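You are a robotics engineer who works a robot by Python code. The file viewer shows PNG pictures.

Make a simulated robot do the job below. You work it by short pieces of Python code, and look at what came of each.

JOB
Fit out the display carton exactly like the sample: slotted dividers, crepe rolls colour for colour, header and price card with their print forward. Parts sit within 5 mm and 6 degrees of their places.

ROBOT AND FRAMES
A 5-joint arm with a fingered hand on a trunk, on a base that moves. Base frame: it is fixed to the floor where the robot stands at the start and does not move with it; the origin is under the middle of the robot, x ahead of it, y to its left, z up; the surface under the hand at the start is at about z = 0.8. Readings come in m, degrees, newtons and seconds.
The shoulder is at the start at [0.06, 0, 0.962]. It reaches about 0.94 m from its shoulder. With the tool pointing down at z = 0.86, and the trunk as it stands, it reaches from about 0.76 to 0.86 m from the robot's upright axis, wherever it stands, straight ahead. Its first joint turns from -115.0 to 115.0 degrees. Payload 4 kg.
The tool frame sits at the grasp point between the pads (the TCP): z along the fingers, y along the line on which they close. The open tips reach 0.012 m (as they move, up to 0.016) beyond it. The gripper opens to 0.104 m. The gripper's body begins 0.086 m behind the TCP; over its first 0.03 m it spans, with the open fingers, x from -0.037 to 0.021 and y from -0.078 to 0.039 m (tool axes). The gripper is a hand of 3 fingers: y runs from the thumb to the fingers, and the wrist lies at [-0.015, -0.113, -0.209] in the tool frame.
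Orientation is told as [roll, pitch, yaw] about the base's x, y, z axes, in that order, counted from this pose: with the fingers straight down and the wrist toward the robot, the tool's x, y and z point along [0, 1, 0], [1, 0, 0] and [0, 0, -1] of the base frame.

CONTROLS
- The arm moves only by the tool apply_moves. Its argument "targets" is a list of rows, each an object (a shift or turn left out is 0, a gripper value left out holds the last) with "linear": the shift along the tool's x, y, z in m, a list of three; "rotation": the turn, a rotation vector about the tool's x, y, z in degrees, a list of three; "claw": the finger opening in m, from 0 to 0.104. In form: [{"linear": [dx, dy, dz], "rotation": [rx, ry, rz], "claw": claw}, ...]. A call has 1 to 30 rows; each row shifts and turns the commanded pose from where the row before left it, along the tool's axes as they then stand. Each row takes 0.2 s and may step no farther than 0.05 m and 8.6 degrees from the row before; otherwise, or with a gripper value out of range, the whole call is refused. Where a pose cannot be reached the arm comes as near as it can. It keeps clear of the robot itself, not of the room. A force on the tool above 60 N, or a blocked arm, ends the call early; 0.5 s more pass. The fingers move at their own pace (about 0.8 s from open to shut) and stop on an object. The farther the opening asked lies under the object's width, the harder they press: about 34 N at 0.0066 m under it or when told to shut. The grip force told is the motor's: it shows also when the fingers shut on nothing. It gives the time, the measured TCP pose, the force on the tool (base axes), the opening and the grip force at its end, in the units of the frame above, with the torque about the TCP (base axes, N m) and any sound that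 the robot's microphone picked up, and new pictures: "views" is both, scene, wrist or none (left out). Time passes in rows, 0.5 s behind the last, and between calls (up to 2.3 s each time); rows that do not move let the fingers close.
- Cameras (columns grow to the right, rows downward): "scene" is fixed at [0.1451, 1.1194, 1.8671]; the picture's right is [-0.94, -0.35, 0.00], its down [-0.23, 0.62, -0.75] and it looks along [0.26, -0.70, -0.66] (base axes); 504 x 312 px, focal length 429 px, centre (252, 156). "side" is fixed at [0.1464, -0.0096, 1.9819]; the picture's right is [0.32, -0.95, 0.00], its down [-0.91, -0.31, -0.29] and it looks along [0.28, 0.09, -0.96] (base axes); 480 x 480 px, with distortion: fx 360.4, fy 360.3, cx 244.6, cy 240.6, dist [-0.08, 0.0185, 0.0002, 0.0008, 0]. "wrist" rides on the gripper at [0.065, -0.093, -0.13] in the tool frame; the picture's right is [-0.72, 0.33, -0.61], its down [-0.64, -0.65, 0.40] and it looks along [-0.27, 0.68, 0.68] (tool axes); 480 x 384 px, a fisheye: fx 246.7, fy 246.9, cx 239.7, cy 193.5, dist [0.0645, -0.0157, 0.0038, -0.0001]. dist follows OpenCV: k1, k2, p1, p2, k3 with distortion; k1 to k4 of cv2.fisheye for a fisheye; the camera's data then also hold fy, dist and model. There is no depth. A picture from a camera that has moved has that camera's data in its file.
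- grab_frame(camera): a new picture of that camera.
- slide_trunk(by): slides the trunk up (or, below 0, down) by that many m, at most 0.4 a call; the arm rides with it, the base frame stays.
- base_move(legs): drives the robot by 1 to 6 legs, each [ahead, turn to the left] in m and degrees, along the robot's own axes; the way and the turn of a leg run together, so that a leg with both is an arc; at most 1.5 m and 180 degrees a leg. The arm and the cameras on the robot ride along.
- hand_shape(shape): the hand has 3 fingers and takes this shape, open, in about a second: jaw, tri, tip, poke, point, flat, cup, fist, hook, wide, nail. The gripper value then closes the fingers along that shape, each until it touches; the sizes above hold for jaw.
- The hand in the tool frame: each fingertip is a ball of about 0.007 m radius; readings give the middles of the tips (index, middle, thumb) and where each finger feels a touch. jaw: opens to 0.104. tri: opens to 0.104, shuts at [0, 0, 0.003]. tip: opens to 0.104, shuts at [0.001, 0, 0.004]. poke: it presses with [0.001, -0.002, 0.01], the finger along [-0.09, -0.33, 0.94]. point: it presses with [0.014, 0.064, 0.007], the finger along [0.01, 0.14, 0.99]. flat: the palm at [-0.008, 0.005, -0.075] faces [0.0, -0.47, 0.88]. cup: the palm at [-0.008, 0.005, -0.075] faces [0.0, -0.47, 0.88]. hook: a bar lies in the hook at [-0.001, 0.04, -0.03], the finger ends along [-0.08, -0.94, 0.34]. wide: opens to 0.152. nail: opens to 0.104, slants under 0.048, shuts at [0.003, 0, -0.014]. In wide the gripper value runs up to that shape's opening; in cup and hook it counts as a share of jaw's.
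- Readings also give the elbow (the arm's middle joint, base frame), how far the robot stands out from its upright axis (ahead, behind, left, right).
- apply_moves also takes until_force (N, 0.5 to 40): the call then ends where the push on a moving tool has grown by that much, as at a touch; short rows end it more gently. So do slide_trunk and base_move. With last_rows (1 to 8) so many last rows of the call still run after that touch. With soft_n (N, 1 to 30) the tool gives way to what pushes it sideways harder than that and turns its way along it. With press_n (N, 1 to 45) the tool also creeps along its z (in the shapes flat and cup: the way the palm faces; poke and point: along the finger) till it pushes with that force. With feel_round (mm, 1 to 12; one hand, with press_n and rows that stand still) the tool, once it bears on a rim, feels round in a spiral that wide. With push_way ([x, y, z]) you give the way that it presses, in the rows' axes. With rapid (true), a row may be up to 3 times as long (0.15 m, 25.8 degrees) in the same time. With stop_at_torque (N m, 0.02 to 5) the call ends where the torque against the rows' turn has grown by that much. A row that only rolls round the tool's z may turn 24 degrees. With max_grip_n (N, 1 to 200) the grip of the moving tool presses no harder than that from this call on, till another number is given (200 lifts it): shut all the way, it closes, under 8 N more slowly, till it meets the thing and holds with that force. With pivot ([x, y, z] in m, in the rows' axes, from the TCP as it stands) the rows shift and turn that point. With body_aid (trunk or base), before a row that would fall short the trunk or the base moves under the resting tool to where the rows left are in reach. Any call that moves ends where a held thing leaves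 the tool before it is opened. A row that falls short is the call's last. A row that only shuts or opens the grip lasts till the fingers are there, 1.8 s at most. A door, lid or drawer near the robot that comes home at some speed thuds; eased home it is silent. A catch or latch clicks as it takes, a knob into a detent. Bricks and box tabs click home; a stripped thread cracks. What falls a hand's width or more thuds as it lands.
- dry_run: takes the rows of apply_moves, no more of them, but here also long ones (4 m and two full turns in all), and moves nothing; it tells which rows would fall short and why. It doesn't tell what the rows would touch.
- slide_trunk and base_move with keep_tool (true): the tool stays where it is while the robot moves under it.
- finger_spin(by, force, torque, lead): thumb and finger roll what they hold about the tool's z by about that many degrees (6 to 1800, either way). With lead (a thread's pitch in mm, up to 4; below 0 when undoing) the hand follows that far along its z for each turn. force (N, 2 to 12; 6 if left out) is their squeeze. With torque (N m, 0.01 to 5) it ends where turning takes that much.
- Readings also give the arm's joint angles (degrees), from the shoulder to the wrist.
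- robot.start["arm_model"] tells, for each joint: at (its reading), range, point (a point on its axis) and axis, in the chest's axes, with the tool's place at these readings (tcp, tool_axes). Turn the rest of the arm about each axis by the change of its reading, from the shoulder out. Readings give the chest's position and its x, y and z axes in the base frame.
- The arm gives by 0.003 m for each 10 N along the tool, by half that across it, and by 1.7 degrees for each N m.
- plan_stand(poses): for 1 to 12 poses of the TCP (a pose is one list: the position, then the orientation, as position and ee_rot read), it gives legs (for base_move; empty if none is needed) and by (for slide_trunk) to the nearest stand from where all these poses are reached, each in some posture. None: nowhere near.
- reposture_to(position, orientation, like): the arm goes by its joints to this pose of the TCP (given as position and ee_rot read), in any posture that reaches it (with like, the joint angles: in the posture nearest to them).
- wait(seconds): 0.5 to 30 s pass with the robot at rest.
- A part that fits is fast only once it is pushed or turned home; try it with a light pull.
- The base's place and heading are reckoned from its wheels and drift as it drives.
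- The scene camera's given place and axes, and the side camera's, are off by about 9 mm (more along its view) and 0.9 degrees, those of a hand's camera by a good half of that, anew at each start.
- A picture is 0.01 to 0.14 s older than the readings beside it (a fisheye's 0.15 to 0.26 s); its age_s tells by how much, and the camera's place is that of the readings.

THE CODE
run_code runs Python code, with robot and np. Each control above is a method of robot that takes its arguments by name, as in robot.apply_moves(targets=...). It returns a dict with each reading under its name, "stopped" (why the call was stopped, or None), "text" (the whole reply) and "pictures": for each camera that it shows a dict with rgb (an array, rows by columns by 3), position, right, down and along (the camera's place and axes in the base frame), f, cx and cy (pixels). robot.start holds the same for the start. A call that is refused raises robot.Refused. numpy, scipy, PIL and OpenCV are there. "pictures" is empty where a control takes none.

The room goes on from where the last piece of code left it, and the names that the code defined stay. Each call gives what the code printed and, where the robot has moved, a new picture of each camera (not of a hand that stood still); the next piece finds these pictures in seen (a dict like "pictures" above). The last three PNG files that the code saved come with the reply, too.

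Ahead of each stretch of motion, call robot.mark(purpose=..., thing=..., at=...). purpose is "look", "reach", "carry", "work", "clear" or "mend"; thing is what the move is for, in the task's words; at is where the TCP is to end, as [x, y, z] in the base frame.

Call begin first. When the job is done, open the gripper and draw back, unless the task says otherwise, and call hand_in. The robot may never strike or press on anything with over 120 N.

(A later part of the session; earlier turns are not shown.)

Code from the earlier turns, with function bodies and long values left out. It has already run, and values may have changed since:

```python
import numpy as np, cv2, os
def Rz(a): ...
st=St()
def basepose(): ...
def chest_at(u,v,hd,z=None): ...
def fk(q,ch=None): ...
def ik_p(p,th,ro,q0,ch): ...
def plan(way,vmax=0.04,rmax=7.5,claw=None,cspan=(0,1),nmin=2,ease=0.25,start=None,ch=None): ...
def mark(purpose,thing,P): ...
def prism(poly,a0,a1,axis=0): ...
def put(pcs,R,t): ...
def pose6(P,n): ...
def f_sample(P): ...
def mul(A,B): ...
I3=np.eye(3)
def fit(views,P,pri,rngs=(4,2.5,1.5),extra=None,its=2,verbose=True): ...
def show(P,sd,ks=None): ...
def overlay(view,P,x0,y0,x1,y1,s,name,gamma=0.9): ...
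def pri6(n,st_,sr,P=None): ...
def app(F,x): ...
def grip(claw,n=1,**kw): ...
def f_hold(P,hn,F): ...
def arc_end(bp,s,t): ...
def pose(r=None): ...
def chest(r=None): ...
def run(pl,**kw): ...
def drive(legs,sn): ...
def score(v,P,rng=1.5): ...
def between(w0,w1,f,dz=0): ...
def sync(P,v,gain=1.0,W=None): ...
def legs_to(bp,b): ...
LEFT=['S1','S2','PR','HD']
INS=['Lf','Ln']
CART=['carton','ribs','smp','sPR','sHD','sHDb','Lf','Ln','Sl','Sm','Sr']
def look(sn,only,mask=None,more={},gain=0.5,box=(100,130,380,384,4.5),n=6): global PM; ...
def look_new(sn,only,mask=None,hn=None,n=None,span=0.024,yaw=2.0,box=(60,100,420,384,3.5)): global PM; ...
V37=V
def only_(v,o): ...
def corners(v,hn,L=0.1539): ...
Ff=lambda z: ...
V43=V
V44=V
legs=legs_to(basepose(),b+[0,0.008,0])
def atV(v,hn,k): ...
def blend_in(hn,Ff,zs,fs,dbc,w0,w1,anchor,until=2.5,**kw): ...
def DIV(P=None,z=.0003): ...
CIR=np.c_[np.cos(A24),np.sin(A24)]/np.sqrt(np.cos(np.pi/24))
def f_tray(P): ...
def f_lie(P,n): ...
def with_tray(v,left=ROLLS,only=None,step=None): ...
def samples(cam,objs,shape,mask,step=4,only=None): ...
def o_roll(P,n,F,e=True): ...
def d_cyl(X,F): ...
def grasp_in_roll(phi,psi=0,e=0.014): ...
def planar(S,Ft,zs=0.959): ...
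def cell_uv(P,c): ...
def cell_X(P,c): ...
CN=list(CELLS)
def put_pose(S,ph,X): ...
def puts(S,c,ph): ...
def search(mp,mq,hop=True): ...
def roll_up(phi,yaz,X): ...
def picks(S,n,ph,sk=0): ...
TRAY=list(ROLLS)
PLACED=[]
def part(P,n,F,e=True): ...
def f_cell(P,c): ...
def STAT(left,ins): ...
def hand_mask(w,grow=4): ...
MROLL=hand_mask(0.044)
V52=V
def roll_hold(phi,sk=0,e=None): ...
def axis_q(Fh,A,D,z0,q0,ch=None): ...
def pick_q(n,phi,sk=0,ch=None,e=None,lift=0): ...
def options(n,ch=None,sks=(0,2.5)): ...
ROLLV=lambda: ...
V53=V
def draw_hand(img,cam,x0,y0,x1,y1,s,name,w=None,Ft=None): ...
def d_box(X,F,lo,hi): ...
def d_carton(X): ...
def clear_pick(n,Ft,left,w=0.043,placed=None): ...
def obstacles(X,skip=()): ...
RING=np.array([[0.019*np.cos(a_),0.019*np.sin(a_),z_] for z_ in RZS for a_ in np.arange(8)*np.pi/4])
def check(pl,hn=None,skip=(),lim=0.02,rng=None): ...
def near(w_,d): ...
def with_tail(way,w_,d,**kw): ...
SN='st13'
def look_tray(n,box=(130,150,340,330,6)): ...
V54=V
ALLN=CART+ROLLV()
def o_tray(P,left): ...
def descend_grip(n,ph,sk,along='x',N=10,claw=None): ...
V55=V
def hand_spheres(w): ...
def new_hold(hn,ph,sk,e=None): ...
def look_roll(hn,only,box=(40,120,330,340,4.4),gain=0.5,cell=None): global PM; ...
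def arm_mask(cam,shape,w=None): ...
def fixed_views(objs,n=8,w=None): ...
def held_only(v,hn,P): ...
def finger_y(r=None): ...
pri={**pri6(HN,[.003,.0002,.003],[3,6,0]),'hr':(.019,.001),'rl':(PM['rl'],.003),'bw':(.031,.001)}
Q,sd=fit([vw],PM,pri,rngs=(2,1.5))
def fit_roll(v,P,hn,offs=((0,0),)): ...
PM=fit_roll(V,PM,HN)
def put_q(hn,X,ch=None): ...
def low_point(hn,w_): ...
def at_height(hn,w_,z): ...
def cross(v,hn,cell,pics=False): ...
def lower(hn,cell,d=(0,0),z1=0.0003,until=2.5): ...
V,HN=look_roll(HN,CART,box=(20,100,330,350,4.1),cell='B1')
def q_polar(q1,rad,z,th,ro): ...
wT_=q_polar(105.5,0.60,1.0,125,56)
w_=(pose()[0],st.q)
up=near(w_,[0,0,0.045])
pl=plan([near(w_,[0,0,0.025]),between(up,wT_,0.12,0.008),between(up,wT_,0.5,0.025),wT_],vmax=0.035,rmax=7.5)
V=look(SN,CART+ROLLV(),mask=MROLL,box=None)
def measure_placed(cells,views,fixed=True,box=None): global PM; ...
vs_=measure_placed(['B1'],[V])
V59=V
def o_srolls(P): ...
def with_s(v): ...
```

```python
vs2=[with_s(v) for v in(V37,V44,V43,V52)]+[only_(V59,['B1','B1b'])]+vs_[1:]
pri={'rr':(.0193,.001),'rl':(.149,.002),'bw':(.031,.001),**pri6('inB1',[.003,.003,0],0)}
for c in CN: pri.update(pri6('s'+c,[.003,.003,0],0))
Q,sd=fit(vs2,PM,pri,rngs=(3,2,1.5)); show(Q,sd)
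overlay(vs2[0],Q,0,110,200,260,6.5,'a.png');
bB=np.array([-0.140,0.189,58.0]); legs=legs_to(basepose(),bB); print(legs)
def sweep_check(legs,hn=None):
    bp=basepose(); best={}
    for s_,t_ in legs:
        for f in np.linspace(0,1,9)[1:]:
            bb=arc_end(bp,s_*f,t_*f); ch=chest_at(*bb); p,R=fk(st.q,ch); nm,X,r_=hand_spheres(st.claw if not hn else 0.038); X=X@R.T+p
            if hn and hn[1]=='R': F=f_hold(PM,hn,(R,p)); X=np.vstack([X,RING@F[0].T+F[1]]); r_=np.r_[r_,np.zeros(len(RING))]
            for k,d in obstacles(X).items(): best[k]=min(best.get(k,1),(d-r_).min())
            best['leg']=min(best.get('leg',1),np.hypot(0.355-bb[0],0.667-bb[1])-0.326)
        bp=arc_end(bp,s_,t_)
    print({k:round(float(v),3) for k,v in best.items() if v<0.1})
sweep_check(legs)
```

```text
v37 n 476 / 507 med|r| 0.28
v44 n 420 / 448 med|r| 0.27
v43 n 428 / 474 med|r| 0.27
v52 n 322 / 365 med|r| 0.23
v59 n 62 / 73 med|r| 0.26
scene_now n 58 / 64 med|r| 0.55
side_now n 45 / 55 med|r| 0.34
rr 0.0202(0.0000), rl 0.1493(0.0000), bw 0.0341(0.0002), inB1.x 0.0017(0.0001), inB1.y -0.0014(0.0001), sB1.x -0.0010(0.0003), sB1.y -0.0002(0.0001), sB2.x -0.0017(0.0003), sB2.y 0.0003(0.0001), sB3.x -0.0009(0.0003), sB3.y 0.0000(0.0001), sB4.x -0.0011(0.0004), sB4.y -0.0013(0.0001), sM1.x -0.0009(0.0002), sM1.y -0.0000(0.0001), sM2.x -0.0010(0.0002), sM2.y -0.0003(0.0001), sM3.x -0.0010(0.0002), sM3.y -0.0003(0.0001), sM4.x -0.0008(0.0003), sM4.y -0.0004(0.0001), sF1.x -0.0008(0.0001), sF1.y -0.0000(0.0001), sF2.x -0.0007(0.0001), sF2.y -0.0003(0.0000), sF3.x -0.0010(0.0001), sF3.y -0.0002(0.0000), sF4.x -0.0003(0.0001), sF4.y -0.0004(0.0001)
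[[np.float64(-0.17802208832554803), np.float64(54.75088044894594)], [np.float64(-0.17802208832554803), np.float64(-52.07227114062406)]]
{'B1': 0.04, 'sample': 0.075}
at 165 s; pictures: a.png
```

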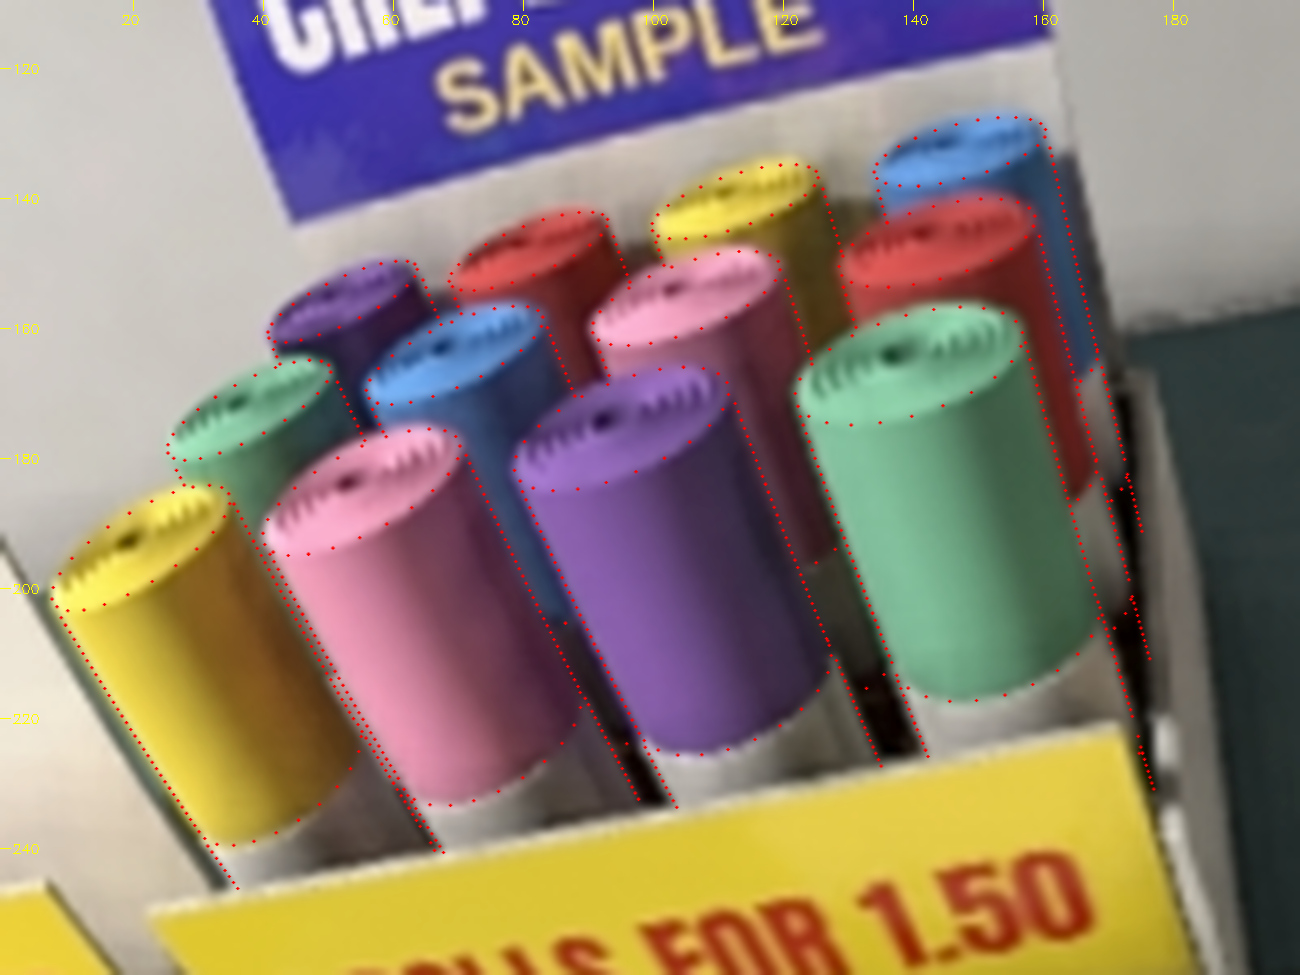

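```python
PM['rr']=0.020; PM['rl']=0.1496; PM['hr']=0.0199; PM['bw']=0.031
RING=np.array([[0.02*np.cos(a_),0.02*np.sin(a_),z_] for z_ in np.linspace(0,0.15,9) for a_ in np.arange(8)*np.pi/4])
def with_rr(v,rr):
    return v
vs=[only_(v,ALLN) for v in(V52,V53,V54,V55,V59)]
pri=dict(tu=(PM['tu'],.003),tv=(PM['tv'],.003),tyaw=(PM['tyaw'],.5),tdu=(.191,.003),tp=(.0602,.001),tz=(PM['tz'],.003))
Q=dict(PM)
for k in('R00.u','R00.v','R01.u','R01.v'): Q[k]=0
for v in vs: pri.update(pri6(v['name'],.002,.3,PM))
Q,sd=fit(vs,Q,pri,rngs=(2,1.5)); show(Q,sd,list(pri)[:6]); print([round(score(v,Q),2) for v in vs])
Q2,sd=fit(vs,Q,{**pri,'rr':(.02,.001),'rl':(.15,.002)},rngs=(2,1.5)); show(Q2,sd,list(pri)[:6]+['rr','rl']); print([round(score(v,Q2),2) for v in vs])
overlay(vs[3],Q,0,90,260,290,5,'a.png');
SEQ=[('R05','B2'),('R15','M1'),('R04','F1'),('R03','B3'),('R10','M2'),('R14','M3'),('R02','F2'),('R13','F3'),('R01','M4'),('R12','F4')]
```

```text
v52 n 1101 / 1197 med|r| 0.14
v53 n 1444 / 1545 med|r| 0.13
v54 n 1043 / 1100 med|r| 0.23
v55 n 989 / 1053 med|r| 0.22
v59 n 1134 / 1259 med|r| 0.13
tu 0.5293(0.0001), tv -0.1600(0.0000), tyaw 0.0621(0.0150), tdu 0.1915(0.0001), tp 0.0599(0.0000), tz 0.0332(0.0001)
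[0.7, 0.69, 0.61, 0.61, 0.67]
v52 n 1107 / 1192 med|r| 0.13
v53 n 1447 / 1541 med|r| 0.12
v54 n 1058 / 1111 med|r| 0.18
v55 n 999 / 1056 med|r| 0.18
v59 n 1143 / 1246 med|r| 0.12
tu 0.5291(0.0001), tv -0.1599(0.0000), tyaw 0.1046(0.0145), tdu 0.1910(0.0001), tp 0.0601(0.0000), tz 0.0342(0.0001), rr 0.0193(0.0000), rl 0.1479(0.0001)
[0.71, 0.74, 0.68, 0.67, 0.7]
at 165 s; pictures: a.png
```

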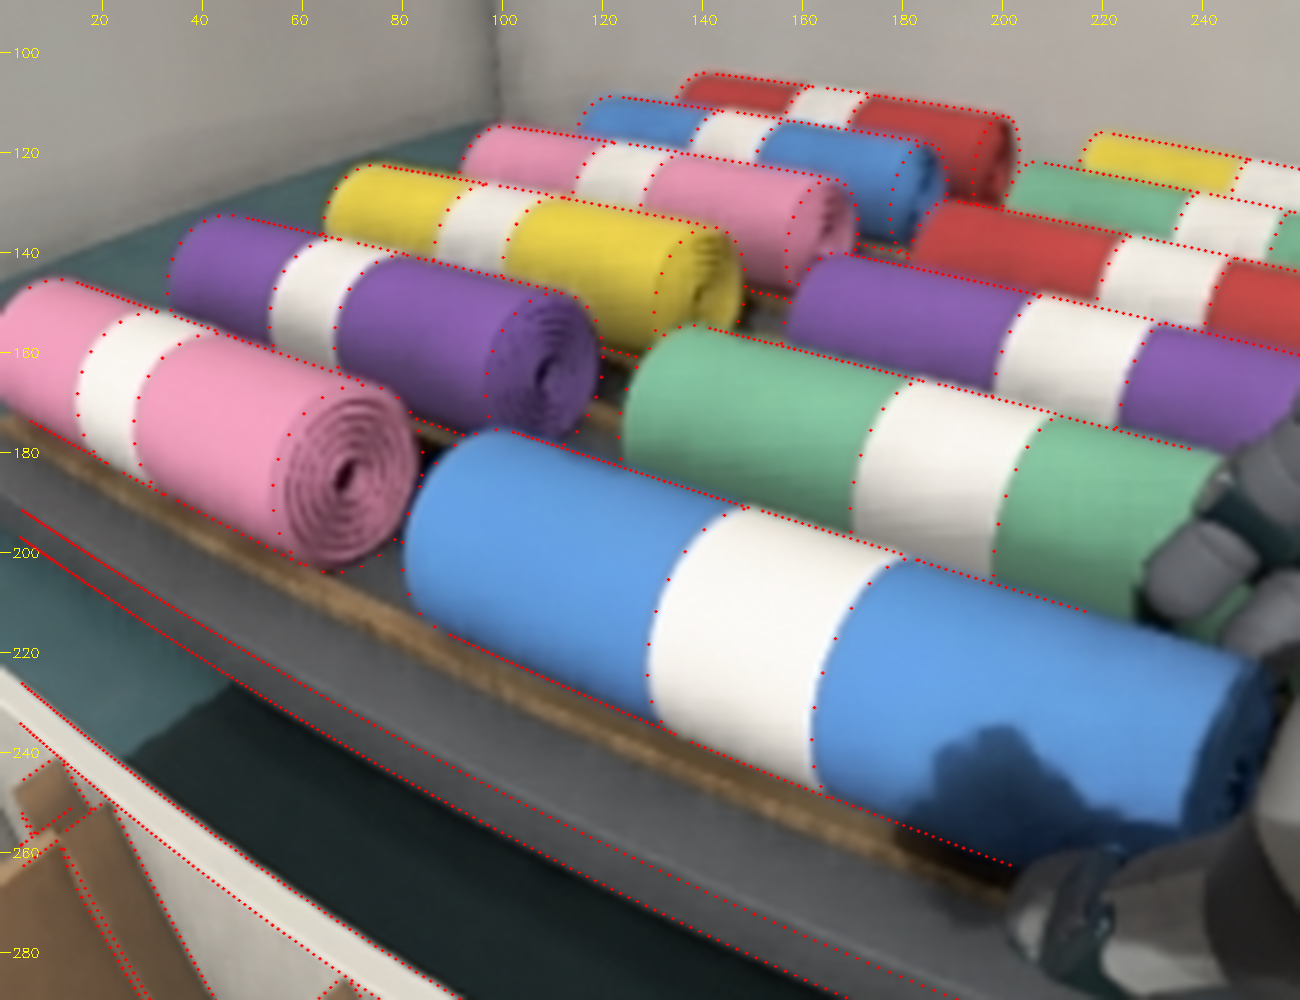

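```python
PM=Q; PM['rl']=0.150
def o_roll(P,n,F,e=True):
    r,L,b=P['rr'],P['rl'],P['bw']/2; c=0.0014
    return [(n,put([prism(CIR*r,c,L-c,2)],*F),e),(n+'b',put([prism(CIR*(r+0.0002),L/2-b,L/2+b,2)],*F),e)]
Q,sd=fit(vs,PM,pri,rngs=(2,1.5)); show(Q,sd,list(pri)[:6]); print([round(score(v,Q),2) for v in vs]); PM=Q; sync(PM,V59,0.0,V59['W_'])
def put_clear(ph,sk,cell,ch,placed,w=0.044,e=None):
    new_hold('hRt',ph,sk,e); PM['hRt.b']=3.3; PM['hRt.x']=-0.003; X=cell_X(PM,cell); p,q=put_q('hRt',X,ch); R=fk(q,ch)[1]
    nm,Y,r_=hand_spheres(w); Y=Y@R.T+p; o={}
    for c in placed:
        d=d_cyl(Y,(I3,cell_X(PM,c)))-r_; i=d.argmin()
        if d[i]<0.008: o[c]=(round(float(d[i])*1e3,1),str(nm[i])[0])
    qh=put_q('hRt',X+[0,0,0.175],ch)[1]
    return round(float(np.degrees(np.arctan2(R[1,1],R[0,1])))),o,(round(qh[1]),round(q[2]))
def table(b,seq,tray,placed,phs=(35,40,45,50),sk=0):
    ch=chest_at(*b); tray=list(tray); placed=list(placed)
    for n,c in seq:
        for ph in phs:
            q,ps,Ft=pick_q(n,ph,sk,ch)
            if -20<ps<4: print(n,c,'phi',ph,'psi',round(ps),'q1',round(q[0]),'q3',round(q[2]),{k:(float(v[0]),v[1][0]) for k,v in clear_pick(n,Ft,tray,0.046,placed).items() if v[0]<7},'| put',*put_clear(ph,sk,c,ch,placed))
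        tray.remove(n); placed.append(c)
table([-0.140,0.165,58],SEQ[:4],TRAY,PLACED,sk=1.5)
print(); table([-0.125,0.20,58],SEQ[5:],['R01','R02','R12','R13','R14'],['B1','B2','B3','B4','M1','F1','M2'],sk=1.5)
print(put_clear(40,0,'M2',chest_at(-0.125,0.20,58),['B1','B2','B3','B4','M1','F1']))
```

```text
v52 n 1103 / 1199 med|r| 0.13
v53 n 1443 / 1544 med|r| 0.12
v54 n 1052 / 1106 med|r| 0.2
v55 n 1000 / 1059 med|r| 0.19
v59 n 1140 / 1260 med|r| 0.13
tu 0.5292(0.0001), tv -0.1600(0.0000), tyaw 0.0937(0.0146), tdu 0.1911(0.0001), tp 0.0599(0.0000), tz 0.0334(0.0001)
[0.71, 0.72, 0.65, 0.65, 0.68]
  commanded - seen [ 0.4 -0.1 -0.9]
R05 B2 phi 35 psi -1 q1 109 q3 90 {'R04': (0.1, 't')} | put 45 {} (2, 118)
axis_q poor 0.06833521206098894
R15 M1 phi 35 psi -12 q1 99 q3 12 {'R14': (3.1, 't'), 'tray': (2.9, 'm'), 'rail': (4.3, 'm')} | put 39 {'B1': (5.6, 'm'), 'B2': (1.7, 'm')} (-6, 127)
R15 M1 phi 40 psi -11 q1 99 q3 30 {'R14': (3.6, 't'), 'tray': (2.8, 'm'), 'rail': (4.8, 'm')} | put 37 {'B1': (4.0, 'm'), 'B2': (1.2, 'm')} (-4, 124)
R15 M1 phi 45 psi -8 q1 99 q3 44 {'R14': (2.5, 't'), 'tray': (3.8, 'm'), 'rail': (5.6, 'm')} | put 34 {'B1': (2.2, 'm'), 'B2': (1.3, 'm')} (-2, 121)
R15 M1 phi 50 psi -5 q1 99 q3 52 {'R14': (0.8, 't'), 'tray': (5.0, 'm'), 'rail': (6.6, 'm')} | put 31 {'B1': (-0.2, 'm'), 'B2': (-0.0, 'i')} (0, 118)
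R04 F1 phi 35 psi -6 q1 105 q3 98 {'R03': (2.0, 't'), 'tray': (6.1, 'm')} | put 39 {'M1': (5.2, 'm')} (-15, 136)
R04 F1 phi 40 psi -1 q1 105 q3 103 {'R03': (-0.2, 't')} | put 36 {'M1': (3.7, 'm')} (-13, 133)
R03 B3 phi 35 psi -11 q1 102 q3 105 {'R02': (3.5, 't'), 'tray': (3.7, 'm'), 'rail': (5.3, 'm')} | put 50 {} (2, 118)
R03 B3 phi 40 psi -7 q1 102 q3 110 {'R02': (2.3, 't'), 'tray': (5.0, 'm'), 'rail': (6.4, 'm')} | put 48 {} (3, 116)
R03 B3 phi 45 psi -3 q1 102 q3 114 {'R02': (0.3, 't'), 'tray': (6.5, 'm')} | put 45 {} (5, 112)
R03 B3 phi 50 psi 2 q1 102 q3 117 {'R02': (-2.0, 't')} | put 42 {} (7, 109)

R14 M3 phi 35 psi -15 q1 98 q3 36 {'R13': (4.6, 't'), 'tray': (1.6, 'm'), 'rail': (3.8, 'm')} | put 47 {'B4': (4.6, 'm')} (-10, 131)
R14 M3 phi 40 psi -12 q1 98 q3 48 {'R13': (3.8, 't'), 'tray': (2.4, 'm'), 'rail': (4.5, 'm')} | put 45 {'B3': (7.5, 'm'), 'B4': (3.4, 'm')} (-8, 128)
R14 M3 phi 45 psi -9 q1 98 q3 57 {'R13': (2.9, 't'), 'tray': (3.3, 'm'), 'rail': (5.3, 'm')} | put 42 {'B3': (5.7, 'm'), 'B4': (2.2, 'm')} (-6, 125)
R14 M3 phi 50 psi -6 q1 98 q3 63 {'R13': (1.3, 't'), 'tray': (4.4, 'm'), 'rail': (6.2, 'm')} | put 39 {'B3': (3.8, 'm'), 'B4': (1.7, 'm')} (-4, 123)
R02 F2 phi 35 psi -12 q1 101 q3 111 {'R01': (3.7, 't'), 'tray': (3.2, 'm'), 'rail': (5.0, 'm')} | put 41 {'M2': (6.1, 'm'), 'M3': (2.1, 'm')} (-18, 139)
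R02 F2 phi 40 psi -8 q1 101 q3 116 {'R01': (2.6, 't'), 'tray': (4.4, 'm'), 'rail': (6.0, 'm')} | put 38 {'M2': (4.5, 'm'), 'M3': (1.4, 'm')} (-16, 137)
R02 F2 phi 45 psi -4 q1 101 q3 119 {'R01': (0.9, 't'), 'tray': (5.9, 'm')} | put 35 {'M2': (2.8, 'm'), 'M3': (1.3, 'm')} (-14, 134)
R02 F2 phi 50 psi 0 q1 101 q3 123 {'R01': (-1.2, 't')} | put 32 {'M2': (0.4, 'm'), 'M3': (0.6, 'i')} (-12, 131)
R13 F3 phi 35 psi -18 q1 95 q3 54 {'R12': (5.7, 't'), 'tray': (0.0, 'm'), 'rail': (2.6, 'm')} | put 47 {} (-19, 140)
R13 F3 phi 40 psi -16 q1 95 q3 62 {'R12': (4.9, 't'), 'tray': (0.5, 'm'), 'rail': (3.1, 'm')} | put 45 {'M3': (7.5, 'm')} (-17, 138)
R13 F3 phi 45 psi -14 q1 95 q3 68 {'R12': (4.3, 't'), 'tray': (1.0, 'm'), 'rail': (3.5, 'm')} | put 42 {'M3': (5.7, 'm')} (-15, 135)
R13 F3 phi 50 psi -12 q1 95 q3 73 {'R12': (3.7, 't'), 'tray': (1.5, 'm'), 'rail': (4.1, 'm')} | put 39 {'M3': (3.7, 'm')} (-13, 132)
R01 M4 phi 35 psi -16 q1 97 q3 117 {'tray': (0.9, 'm'), 'rail': (3.3, 'm')} | put 53 {} (-10, 131)
R01 M4 phi 40 psi -14 q1 97 q3 121 {'tray': (1.5, 'm'), 'rail': (3.8, 'm')} | put 50 {} (-8, 128)
R01 M4 phi 45 psi -11 q1 97 q3 125 {'tray': (2.2, 'm'), 'rail': (4.5, 'm')} | put 48 {} (-6, 126)
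R01 M4 phi 50 psi -9 q1 97 q3 128 {'tray': (3.1, 'm'), 'rail': (5.2, 'm')} | put 44 {'B4': (6.4, 'm')} (-5, 123)
R12 F4 phi 40 psi -20 q1 91 q3 71 {'tray': (-1.3, 'm'), 'rail': (1.8, 'm')} | put 51 {} (-17, 138)
R12 F4 phi 45 psi -18 q1 91 q3 77 {'tray': (-1.2, 'm'), 'rail': (2.0, 'm')} | put 48 {} (-15, 135)
R12 F4 phi 50 psi -17 q1 91 q3 81 {'tray': (-1.1, 'm'), 'rail': (2.2, 'm')} | put 45 {'M4': (6.7, 'm')} (-14, 132)
(38, {'B2': (4.5, 'm'), 'B3': (2.5, 'm')}, (-7, 128))
at 165 s; pictures: none, as the robot has not moved
```

```python
legs=legs_to(basepose(),np.array([-0.135,0.163,57.5])); print(legs); sweep_check(legs)
mark('reach','yellow crepe roll',app(f_lie(PM,'R05'),[0,0,0.136]))
r=drive(legs,'st14'); SN='st14'
V,_=look_new(SN,ROLLV()+CART,MROLL,span=0.03,yaw=2.5,box=(0,60,420,384,3))
table(basepose(),SEQ[:4],TRAY,PLACED,phs=(30,33,36,40,45),sk=1.0)
```

```text
[[np.float64(-0.19204925537210815), np.float64(57.47825878063682)], [np.float64(-0.19204925537210815), np.float64(-55.29191579470101)]]
{'B1': 0.04, 'wall': 0.094, 'sample': 0.069}
t 170.5 | stop - | P [ 0.2895 -0.2328  1.0027] F [ 0.1  0.8 -0.2] grip 0.0478 0.1 q [109.1   8.3 112.3   4.4  56.2]
planned [-0.135  0.163 57.5  ] by wheels [-0.1355  0.1724 56.2993]
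search [[5.0321, -0.009, -0.0045, -0.5], [4.9658, -0.0075, -0.0045, -0.5], [4.9652, -0.0105, -0.0045, -0.5]] median 2.68
v60 n 720 / 785 med|r| 0.25
st14.x 0.0260(0.0004), st14.y 0.0138(0.0002), st14.c -3.5054(0.0414), v60.z 0.0029(0.0003), v60.a 0.1312(0.0636), v60.b 0.1883(0.0347)
score 0.63
  commanded - seen [0. 0. 0.]
base [-0.141   0.1706 55.8845]
R05 B2 phi 30 psi -7 q1 107 q3 82 {'R04': (2.5, 't'), 'tray': (6.3, 'm')} | put 46 {} (0, 121)
R05 B2 phi 33 psi -4 q1 107 q3 86 {'R04': (1.3, 't')} | put 45 {} (1, 119)
R05 B2 phi 36 psi 0 q1 107 q3 90 {'R04': (-0.4, 't')} | put 44 {} (2, 118)
axis_q poor 0.6540572424619606
R15 M1 phi 30 psi -10 q1 97 q3 12 {'R14': (1.3, 't'), 'tray': (3.7, 'm'), 'rail': (3.8, 'm')} | put 41 {'B1': (6.8, 'm'), 'B2': (2.5, 'm')} (-7, 130)
axis_q poor 0.2744481785608153
R15 M1 phi 33 psi -11 q1 97 q3 12 {'R14': (2.2, 't'), 'tray': (3.3, 'm'), 'rail': (4.0, 'm')} | put 40 {'B1': (5.9, 'm'), 'B2': (2.1, 'm')} (-6, 128)
axis_q poor 0.0584497668822265
R15 M1 phi 36 psi -12 q1 97 q3 12 {'R14': (3.1, 't'), 'tray': (2.8, 'm'), 'rail': (4.2, 'm')} | put 38 {'B1': (5.0, 'm'), 'B2': (1.7, 'm')} (-6, 126)
R15 M1 phi 40 psi -12 q1 97 q3 26 {'R14': (3.7, 't'), 'tray': (2.6, 'm'), 'rail': (4.6, 'm')} | put 36 {'B1': (3.7, 'm'), 'B2': (1.5, 'm')} (-4, 124)
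R15 M1 phi 45 psi -9 q1 97 q3 42 {'R14': (2.6, 't'), 'tray': (3.6, 'm'), 'rail': (5.4, 'm')} | put 34 {'B1': (1.8, 'm'), 'B2': (1.7, 'm')} (-3, 121)
R04 F1 phi 30 psi -11 q1 104 q3 91 {'R03': (3.5, 't'), 'tray': (4.3, 'm'), 'rail': (5.6, 'm')} | put 40 {'M1': (6.4, 'm')} (-16, 139)
R04 F1 phi 33 psi -8 q1 104 q3 95 {'R03': (2.9, 't'), 'tray': (5.3, 'm'), 'rail': (6.4, 'm')} | put 39 {'M1': (5.5, 'm')} (-15, 137)
R04 F1 phi 36 psi -5 q1 104 q3 98 {'R03': (1.8, 't'), 'tray': (6.3, 'm')} | put 37 {'M1': (4.6, 'm')} (-14, 136)
R04 F1 phi 40 psi -1 q1 104 q3 103 {'R03': (-0.1, 't')} | put 36 {'M1': (3.4, 'm')} (-13, 133)
R03 B3 phi 30 psi -15 q1 100 q3 100 {'R02': (4.5, 't'), 'tray': (2.4, 'm'), 'rail': (4.2, 'm')} | put 52 {} (0, 121)
R03 B3 phi 33 psi -13 q1 100 q3 103 {'R02': (3.9, 't'), 'tray': (3.1, 'm'), 'rail': (4.8, 'm')} | put 51 {} (1, 120)
R03 B3 phi 36 psi -10 q1 100 q3 106 {'R02': (3.4, 't'), 'tray': (3.8, 'm'), 'rail': (5.3, 'm')} | put 49 {} (2, 118)
R03 B3 phi 40 psi -7 q1 100 q3 109 {'R02': (2.3, 't'), 'tray': (4.8, 'm'), 'rail': (6.2, 'm')} | put 47 {} (3, 116)
R03 B3 phi 45 psi -3 q1 100 q3 113 {'R02': (0.4, 't'), 'tray': (6.4, 'm')} | put 45 {} (5, 113)
at 170 s; pictures: scene, wrist, side, c.png
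```

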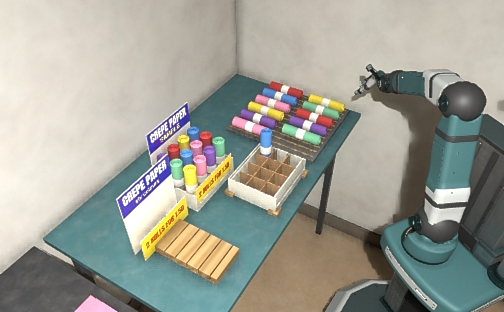

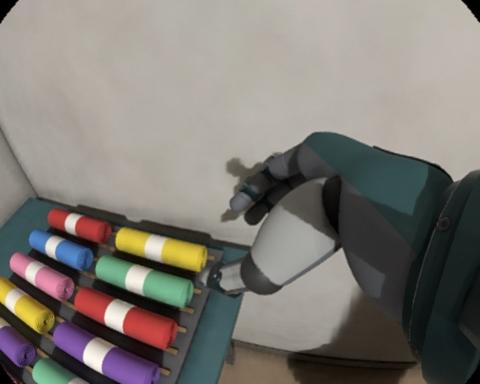

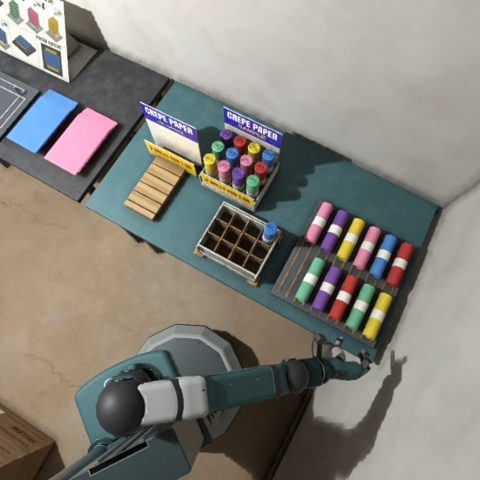

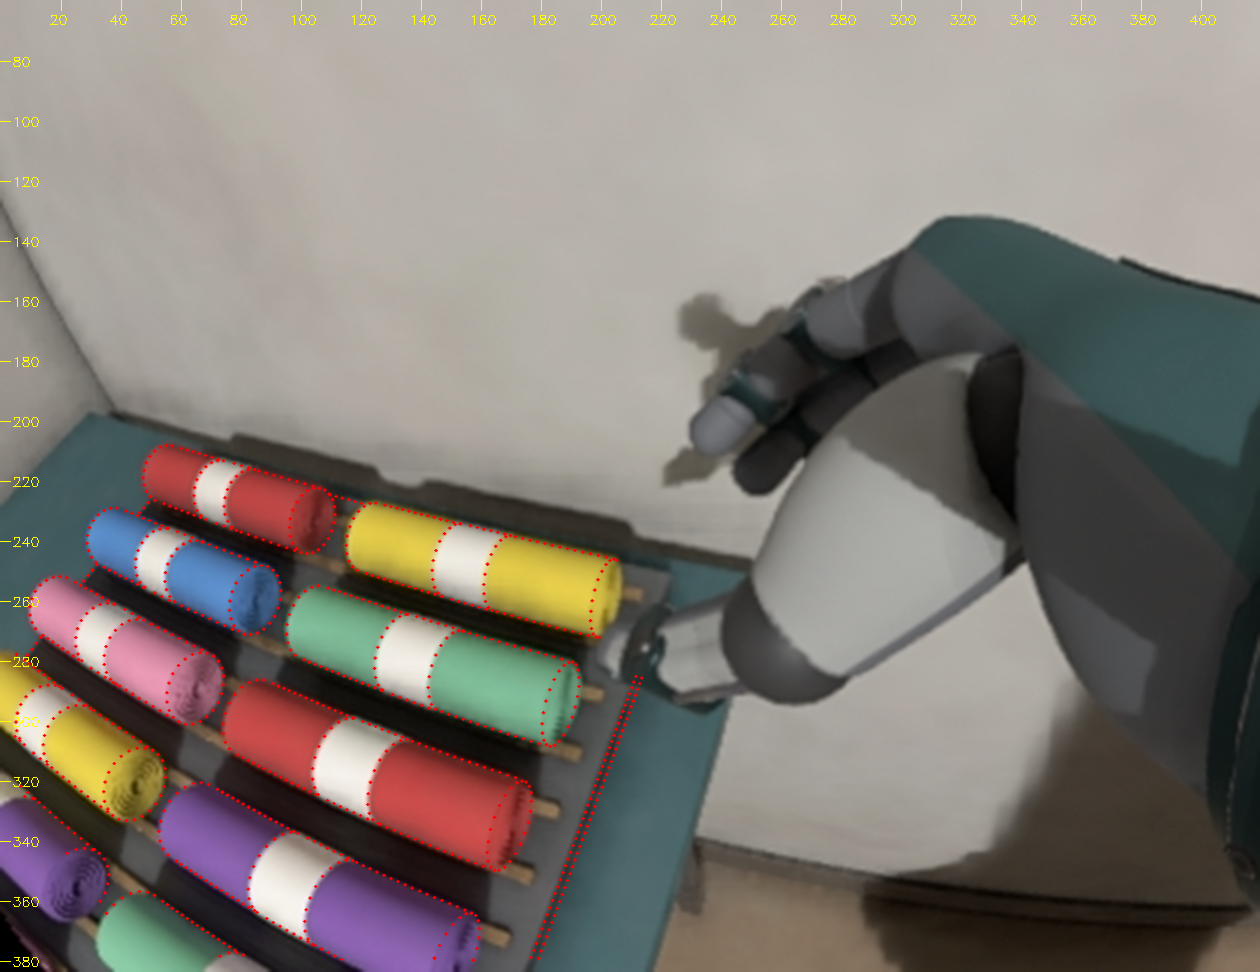

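```python
JOB={}
def hover_wp(n,ph,sk,e,lift=0.0,H=0.034):
    q,ps,Fg=pick_q(n,ph,sk,e=e,lift=lift); d=f_lie(PM,n)[0]@Rz(ps)@[1,0,0]; print(n,'psi',round(ps,1),'q',np.round(q,1),{k:(float(v[0]),v[1]) for k,v in clear_pick(n,Fg,TRAY,0.046).items()})
    return near((Fg[1],q),d*H),d,Fg
def descend_grip(n,ph,sk,e,lift=0.0,N=11,side=0.0):
    q,ps,Fg=pick_q(n,ph,sk,e=e,lift=lift); wg=near((Fg[1],q),Fg[0][:,1]*side); q=wg[1]; P_=pose()[0]
    d=f_lie(PM,n)[0]@Rz(ps)@[1,0,0]; L=(P_-wg[0])@d; print('psi',round(ps,1),'dist',round(L*1e3,1),'side',np.round((P_-wg[0]-L*d)*1e3,1))
    poses=[];J=[]
    for i,l in enumerate([L-0.003]+list(np.linspace(L-0.003,0.004,6)[1:])+[0.001,0]):
        f=0.35 if i==0 else 0; p=wg[0]+l*d+f*(P_-wg[0]-L*d); qq=q+f*(st.q-q); qq=ik_p(p,qq[1:4].sum(),qq[4],qq,chest())[0]; poses.append((p,fk(qq)[1])); J.append(qq)
    r=run((poses,[None]*len(poses),J),until_force=3)
    if r['stopped']: print('CONTACT'); return False
    r=grip(0.0,max_grip_n=N); return 'touch' in r and all(t is not None for t in r['touch'])
n,cell,ph,sk,e='R05','B2',31,1.0,0.016
wh,d,Fg=hover_wp(n,ph,sk,e)
pl=with_tail([between((pose()[0],st.q),wh,0.6,0.012)],wh,d*0.006,vmax=0.035,rmax=6,claw=0.047); c_=check(pl)
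assert c_>0.008
r=run(pl); V=look_tray(n,box=(60,130,340,330,4.5))
```

```text
R05 psi -6.5 q [106.6  41.9  82.6  14.   50.3] {'R04': (2.2, 'thumb'), 'tray': (6.5, 'middle'), 'rail': (7.3, 'middle')}
  rows 9 q min [107.  10.  80.   5.  50.] max [109.   39.7 110.7  19.1  55.8] {'wall': (8.2, 'middle', 6), 'R05': (15.2, 'middle', 8)}
t 173.1 | stop - | P [ 0.3754 -0.3148  0.8672] F [-0.7 -0.9  0.7] grip 0.0471 0.0 q [106.7  39.9  80.2  18.5  50.3]
   err mm [ 0.5 -0.5 -1.1] deg [ 0.03  0.31 -0.05] rows 9
reloc [0.69, 0.69, 0.69, 0.69, 0.7, 0.69, 0.65]
v61.x 0.0028(0.0001), v61.y -0.0012(0.0001), v61.z 0.0044(0.0001), v61.a 0.0687(0.0530), v61.b 0.1370(0.0409), v61.c -0.2192(0.0329), R05.u -0.0003(0.0001), R05.v -0.0001(0.0001)
hand vs plan [ 3.1  1.3 -1.2] [-0.03  0.15  0.16]
  commanded - seen [-0.2  0.3  0.4]
tool in roll [ 36.2  -2.8 130.6]
at 173 s; pictures: scene, wrist, side, c.png
```

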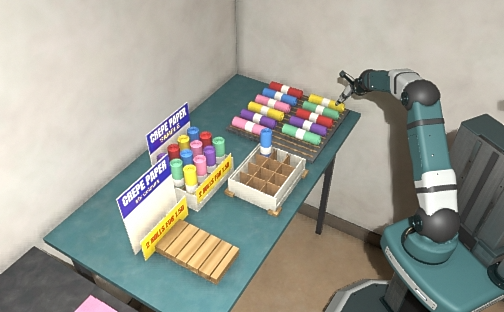

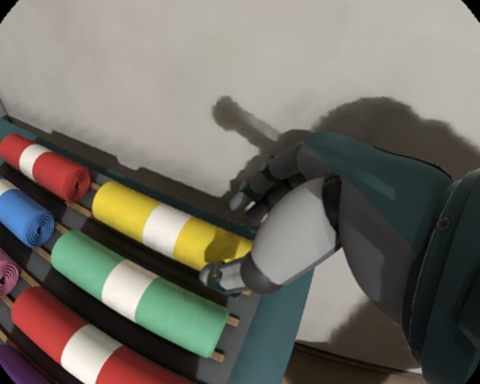

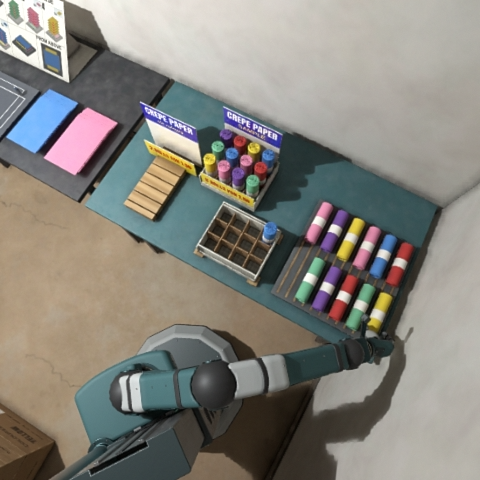

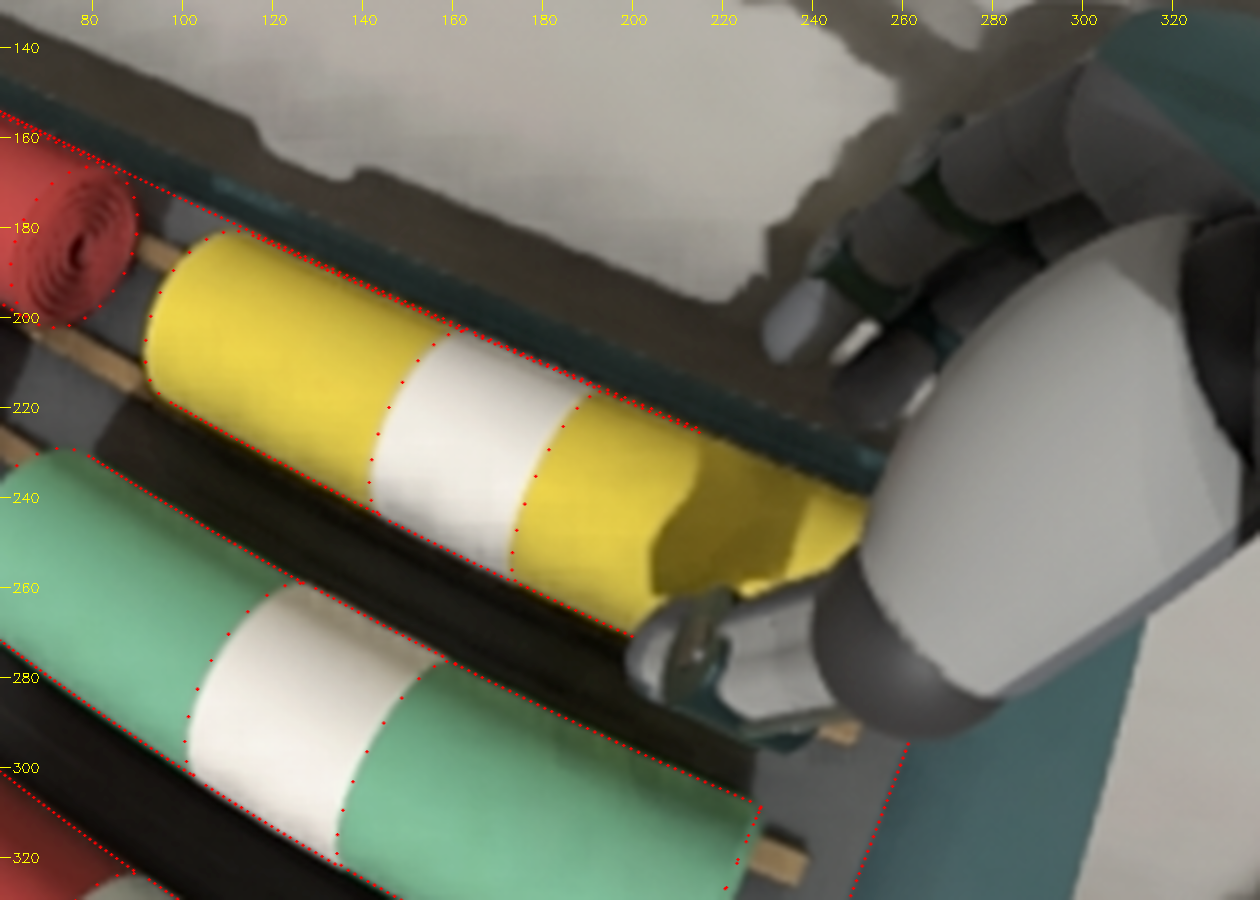

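```python
ok=descend_grip(n,ph,sk,e,side=0.0008); print(ok)
def carry_plan(hn,n,cell,d=(0,0),over=True,b0=3.3):
    """from the grip on the tray to just above the cell"""
    X=cell_X(PM,cell)+[d[0],d[1],0]; w_=(pose()[0],st.q); R_=pose()[1]
    ps=np.degrees(np.arcsin(R_[2,1])); dv=np.array([0,np.sin(np.radians(max(ps,0))),1.0])
    l1=near(w_,dv*0.02); l2=near(w_,dv*0.05+[0,0.004,0]); wh=put_q(hn,X+[0,0,0.079])
    if over:
        a1=near(wh,[-0.006,0.004,0.088]); a2=near(wh,[-0.006,0.005,0.045])
        f2=np.clip(1-0.05/np.linalg.norm((a1[0]-l2[0])[:2]),0.6,0.9); f1=np.clip(1-0.17/np.linalg.norm((a1[0]-l2[0])[:2]),0.3,0.62)
        m1=at_height(hn,between(l2,a1,f1),0.945); m2=at_height(hn,between(l2,a1,f2),0.985); way=[l1,l2,m1,m2,a1,a2]
    else:
        a1=near(wh,[-0.004,-0.004,0.022]); L=np.linalg.norm((a1[0]-l2[0])[:2]); f1=0.45; f2=1-0.06/L
        m1=at_height(hn,between(l2,a1,f1),0.895); m2=at_height(hn,between(l2,a1,f2),0.912); m2=near(m2,[-0.02,0,0]); way=[l1,l2,m1,m2,a1]
    return with_tail(way,wh,[0,0,0.006],vmax=0.04,rmax=7.5)
def start_carry(n,cell,ph,sk,e,d=(0,0),over=True):
    hn='h'+n; new_hold(hn,ph,sk,e); PM[hn+'.b']=3.3; PM[hn+'.x']=-0.002
    if n in TRAY: TRAY.remove(n)
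    pl=carry_plan(hn,n,cell,d,over); c_=check(pl,hn,rng=(4,0),lim=0.03); return hn,pl,c_
HN,pl,c_=start_carry(n,cell,ph,sk,e,(0.001,0))
for p,R in pl[0][::2]: print(np.round(p,3),np.round(f_hold(PM,HN,(R,p))[1],3))
```

```text
psi -6.1 dist 33.1 side [3.1 2.1 0.2]
t 175.1 | stop - | P [ 0.3726 -0.3128  0.8338] F [-0.4 -0.5 -1.2] grip 0.0471 0.1 q [107.   41.8  82.9  13.4  50. ]
   err mm [-2.  -1.5 -0.6] deg [-0.09  0.1  -0.12] rows 8
t 176.4 | stop - | P [ 0.3736 -0.3116  0.8352] F [0.2 0.1 0.2] grip 0.036 10.7 q [106.9  41.8  82.8  13.4  50.1]
   mean force [-0.27, 0.21, -0.05]
   touch [[0.0059, 0.0202, 0.0046], [-0.0113, 0.0184, 0.0029], [0.0006, -0.019, 0.0027]]
   tips [[0.006, 0.0253, 0.0039], [-0.0115, 0.0237, 0.0039], [0.0003, -0.025, 0.0033]]
True
  rows 30 q min [ 58.  -0.  82.  -3. -68.] max [106.9  41.2 114.8  23.3  50.1] {'B1': (13.9, 'roll', 27), 'carton': (12.9, 'roll', 29)}
[ 0.375 -0.311  0.841] [ 0.508 -0.31   0.828]
[ 0.375 -0.304  0.895] [ 0.508 -0.301  0.882]
[ 0.383 -0.257  0.953] [ 0.513 -0.233  0.93 ]
[ 0.393 -0.21   0.982] [ 0.513 -0.163  0.945]
[ 0.403 -0.165  1.002] [ 0.508 -0.101  0.95 ]
[ 0.413 -0.122  1.019] [ 0.5   -0.047  0.951]
[ 0.423 -0.08   1.035] [0.49  0.    0.951]
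[ 0.432 -0.037  1.051] [0.48  0.041 0.953]
[0.442 0.008 1.072] [0.471 0.076 0.96 ]
[0.452 0.053 1.097] [0.466 0.107 0.975]
[0.461 0.098 1.117] [0.467 0.133 0.987]
[0.471 0.143 1.12 ] [0.473 0.156 0.986]
[0.478 0.177 1.081] [0.482 0.173 0.947]
[0.482 0.174 1.027] [0.487 0.17  0.893]
[0.484 0.173 1.016] [0.488 0.169 0.882]
at 176 s; pictures: scene, wrist, side
```

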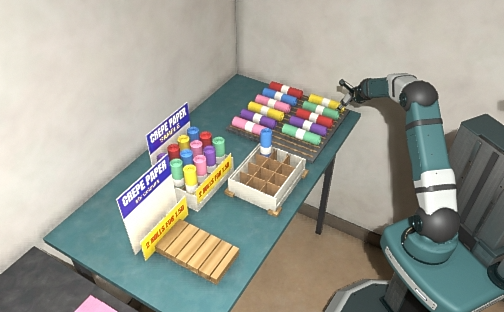

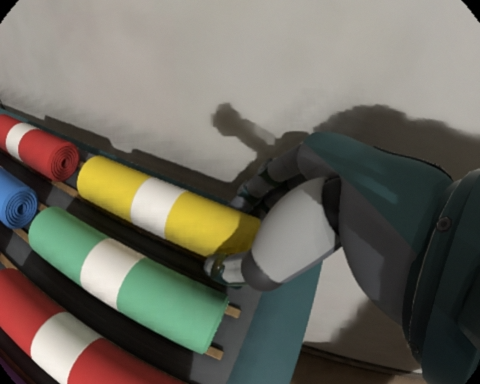

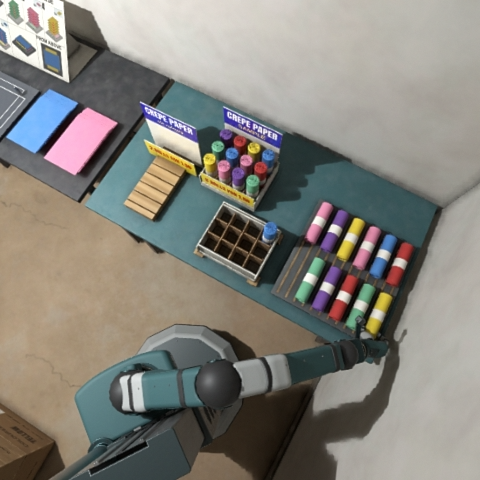

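```python
def carry_plan(hn,n,cell,d=(0,0),over=True):
    """from the grip on the tray to just above the cell"""
    X=cell_X(PM,cell)+[d[0],d[1],0]; w_=(pose()[0],st.q); R_=pose()[1]
    ps=np.degrees(np.arcsin(R_[2,1])); dv=np.array([0,np.sin(np.radians(max(ps,0))),1.0])
    l1=near(w_,dv*0.02); l2=near(w_,dv*0.05+[0,0.004,0]); wh=put_q(hn,X+[0,0,0.079])
    if over:
        a1=near(wh,[-0.006,0.004,0.09]); a2=near(wh,[-0.006,0.005,0.04]); Lv=a1[0][1]-l2[0][1]
        f2=1-0.045/Lv; f1=min(np.clip((0.0-l2[0][1])/Lv,0.3,0.66),f2-0.15)
        m1=at_height(hn,between(l2,a1,f1),0.962); m2=at_height(hn,between(l2,a1,f2),0.984); way=[l1,l2,m1,m2,a1,a2]
    else:
        a1=near(wh,[-0.006,-0.003,0.022]); L=np.linalg.norm((a1[0]-l2[0])[:2]); f1=0.45; f2=1-0.06/L
        m1=at_height(hn,between(l2,a1,f1),0.895); m2=at_height(hn,between(l2,a1,f2),0.912); m2=near(m2,[-0.015,0,0]); way=[l1,l2,m1,m2,a1]
    return with_tail(way,wh,[0,0,0.008],vmax=0.04,rmax=7.5)
HN,pl,c_=start_carry(n,cell,ph,sk,e,(0.001,0))
assert c_>0.011
mark('carry','yellow crepe roll',cell_X(PM,cell)+[0,0,0.134])
r=run(pl)
def fit_roll(v,P,hn,offs=((0,0),)):
    vv=dict(v); vv.update(only=['RH','RHb'],step=3,objs=held_only(v,hn,P)); best=[]
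    for o in offs:
        Q=dict(P); Q[hn+'.a']+=o[0]; Q[hn+'.b']+=o[1]
        pri={**pri6(hn,[.0015,.0005,.003],[4,6,0],Q),'hr':(.0199,.0001)}; pri[hn+'.y']=(-finger_y(v['r']),.0005); pri[hn+'.x']=(-0.002,.003)
        Q,sd=fit([vv],Q,pri,rngs=(5,3,1.5),verbose=False); best.append((score(vv,Q),o,Q,sd))
        if best[-1][0]>0.62: break
    best.sort(key=lambda b:-b[0]); print('hold',[(round(b[0],2),b[1]) for b in best]); show(best[0][2],best[0][3]); v['hscore']=best[0][0]; return best[0][2]
V,HN=look_roll(HN,CART,box=(20,100,330,350,4.1),cell=cell); cross(V,HN,cell)
```

```text
rows 30 q min [ 58.  -0.  82.  -3. -68.] max [106.9  41.2 114.8  24.8  50.1] {'B1': (13.9, 'roll', 27), 'carton': (12.9, 'roll', 29)}
t 182.8 | stop - | P [0.4847 0.1718 1.015 ] F [0.2 0.  0.4] grip 0.0354 11.2 q [ 58.    5.3 115.2  -3.3 -68.5]
   touch [[0.0063, 0.0199, 0.0051], [-0.0101, 0.0194, 0.0036], [-0.0014, -0.0202, 0.0029]]
   err mm [ 0.8 -0.7  0.9] deg [ 0.   -0.14 -0.18] rows 30
hold [(0.83, (0, 0))]
hR05_v62.x -0.0014(0.0006), hR05_v62.y 0.0002(0.0004), hR05_v62.z -0.0010(0.0003), hR05_v62.a 1.3539(0.1168), hR05_v62.b 3.3569(0.1723), hr 0.0200(0.0001)
reloc [0.46, 0.26, 0.47, 0.53, 0.22, 0.22, 0.46]
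v62.x 0.0007(0.0001), v62.y 0.0061(0.0001), v62.z -0.0001(0.0001), v62.a -0.3441(0.0260), v62.b -0.0355(0.0365), v62.c -0.1092(0.0137)
hand vs plan [0.  2.4 2.5] [ 0.05 -0.23  0.17]
  commanded - seen [ 0.6 -0.  -0.6]
bottom vs cell [-1.1  0.5 80.6] top [  0.7   3.1 230.5]
scene_now n 51 / 51 med|r| 0.18
side_now n 35 / 38 med|r| 0.22
hR05_v62.x -0.0010(0.0003), hR05_v62.y 0.0002(0.0004), hR05_v62.z -0.0023(0.0005), hR05_v62.a 0.9525(0.2882), hR05_v62.b 3.4244(0.2752), hr 0.0196(0.0002)
bottom vs cell [-0.7  1.4 79.3] top [  0.2   3.3 229.3]
v62 n 118 / 118 med|r| 0.1
scene_now n 51 / 51 med|r| 0.25
side_now n 35 / 39 med|r| 0.21
hR05_v62.x -0.0012(0.0003), hR05_v62.y 0.0003(0.0002), hR05_v62.z -0.0011(0.0002), hR05_v62.a 1.2609(0.0862), hR05_v62.b 3.4905(0.1161), hr 0.0200(0.0000)
bottom vs cell [-0.9  0.5 80.5] top [  0.4   3.1 230.5]
at 183 s; pictures: scene, wrist, side, c.png
```

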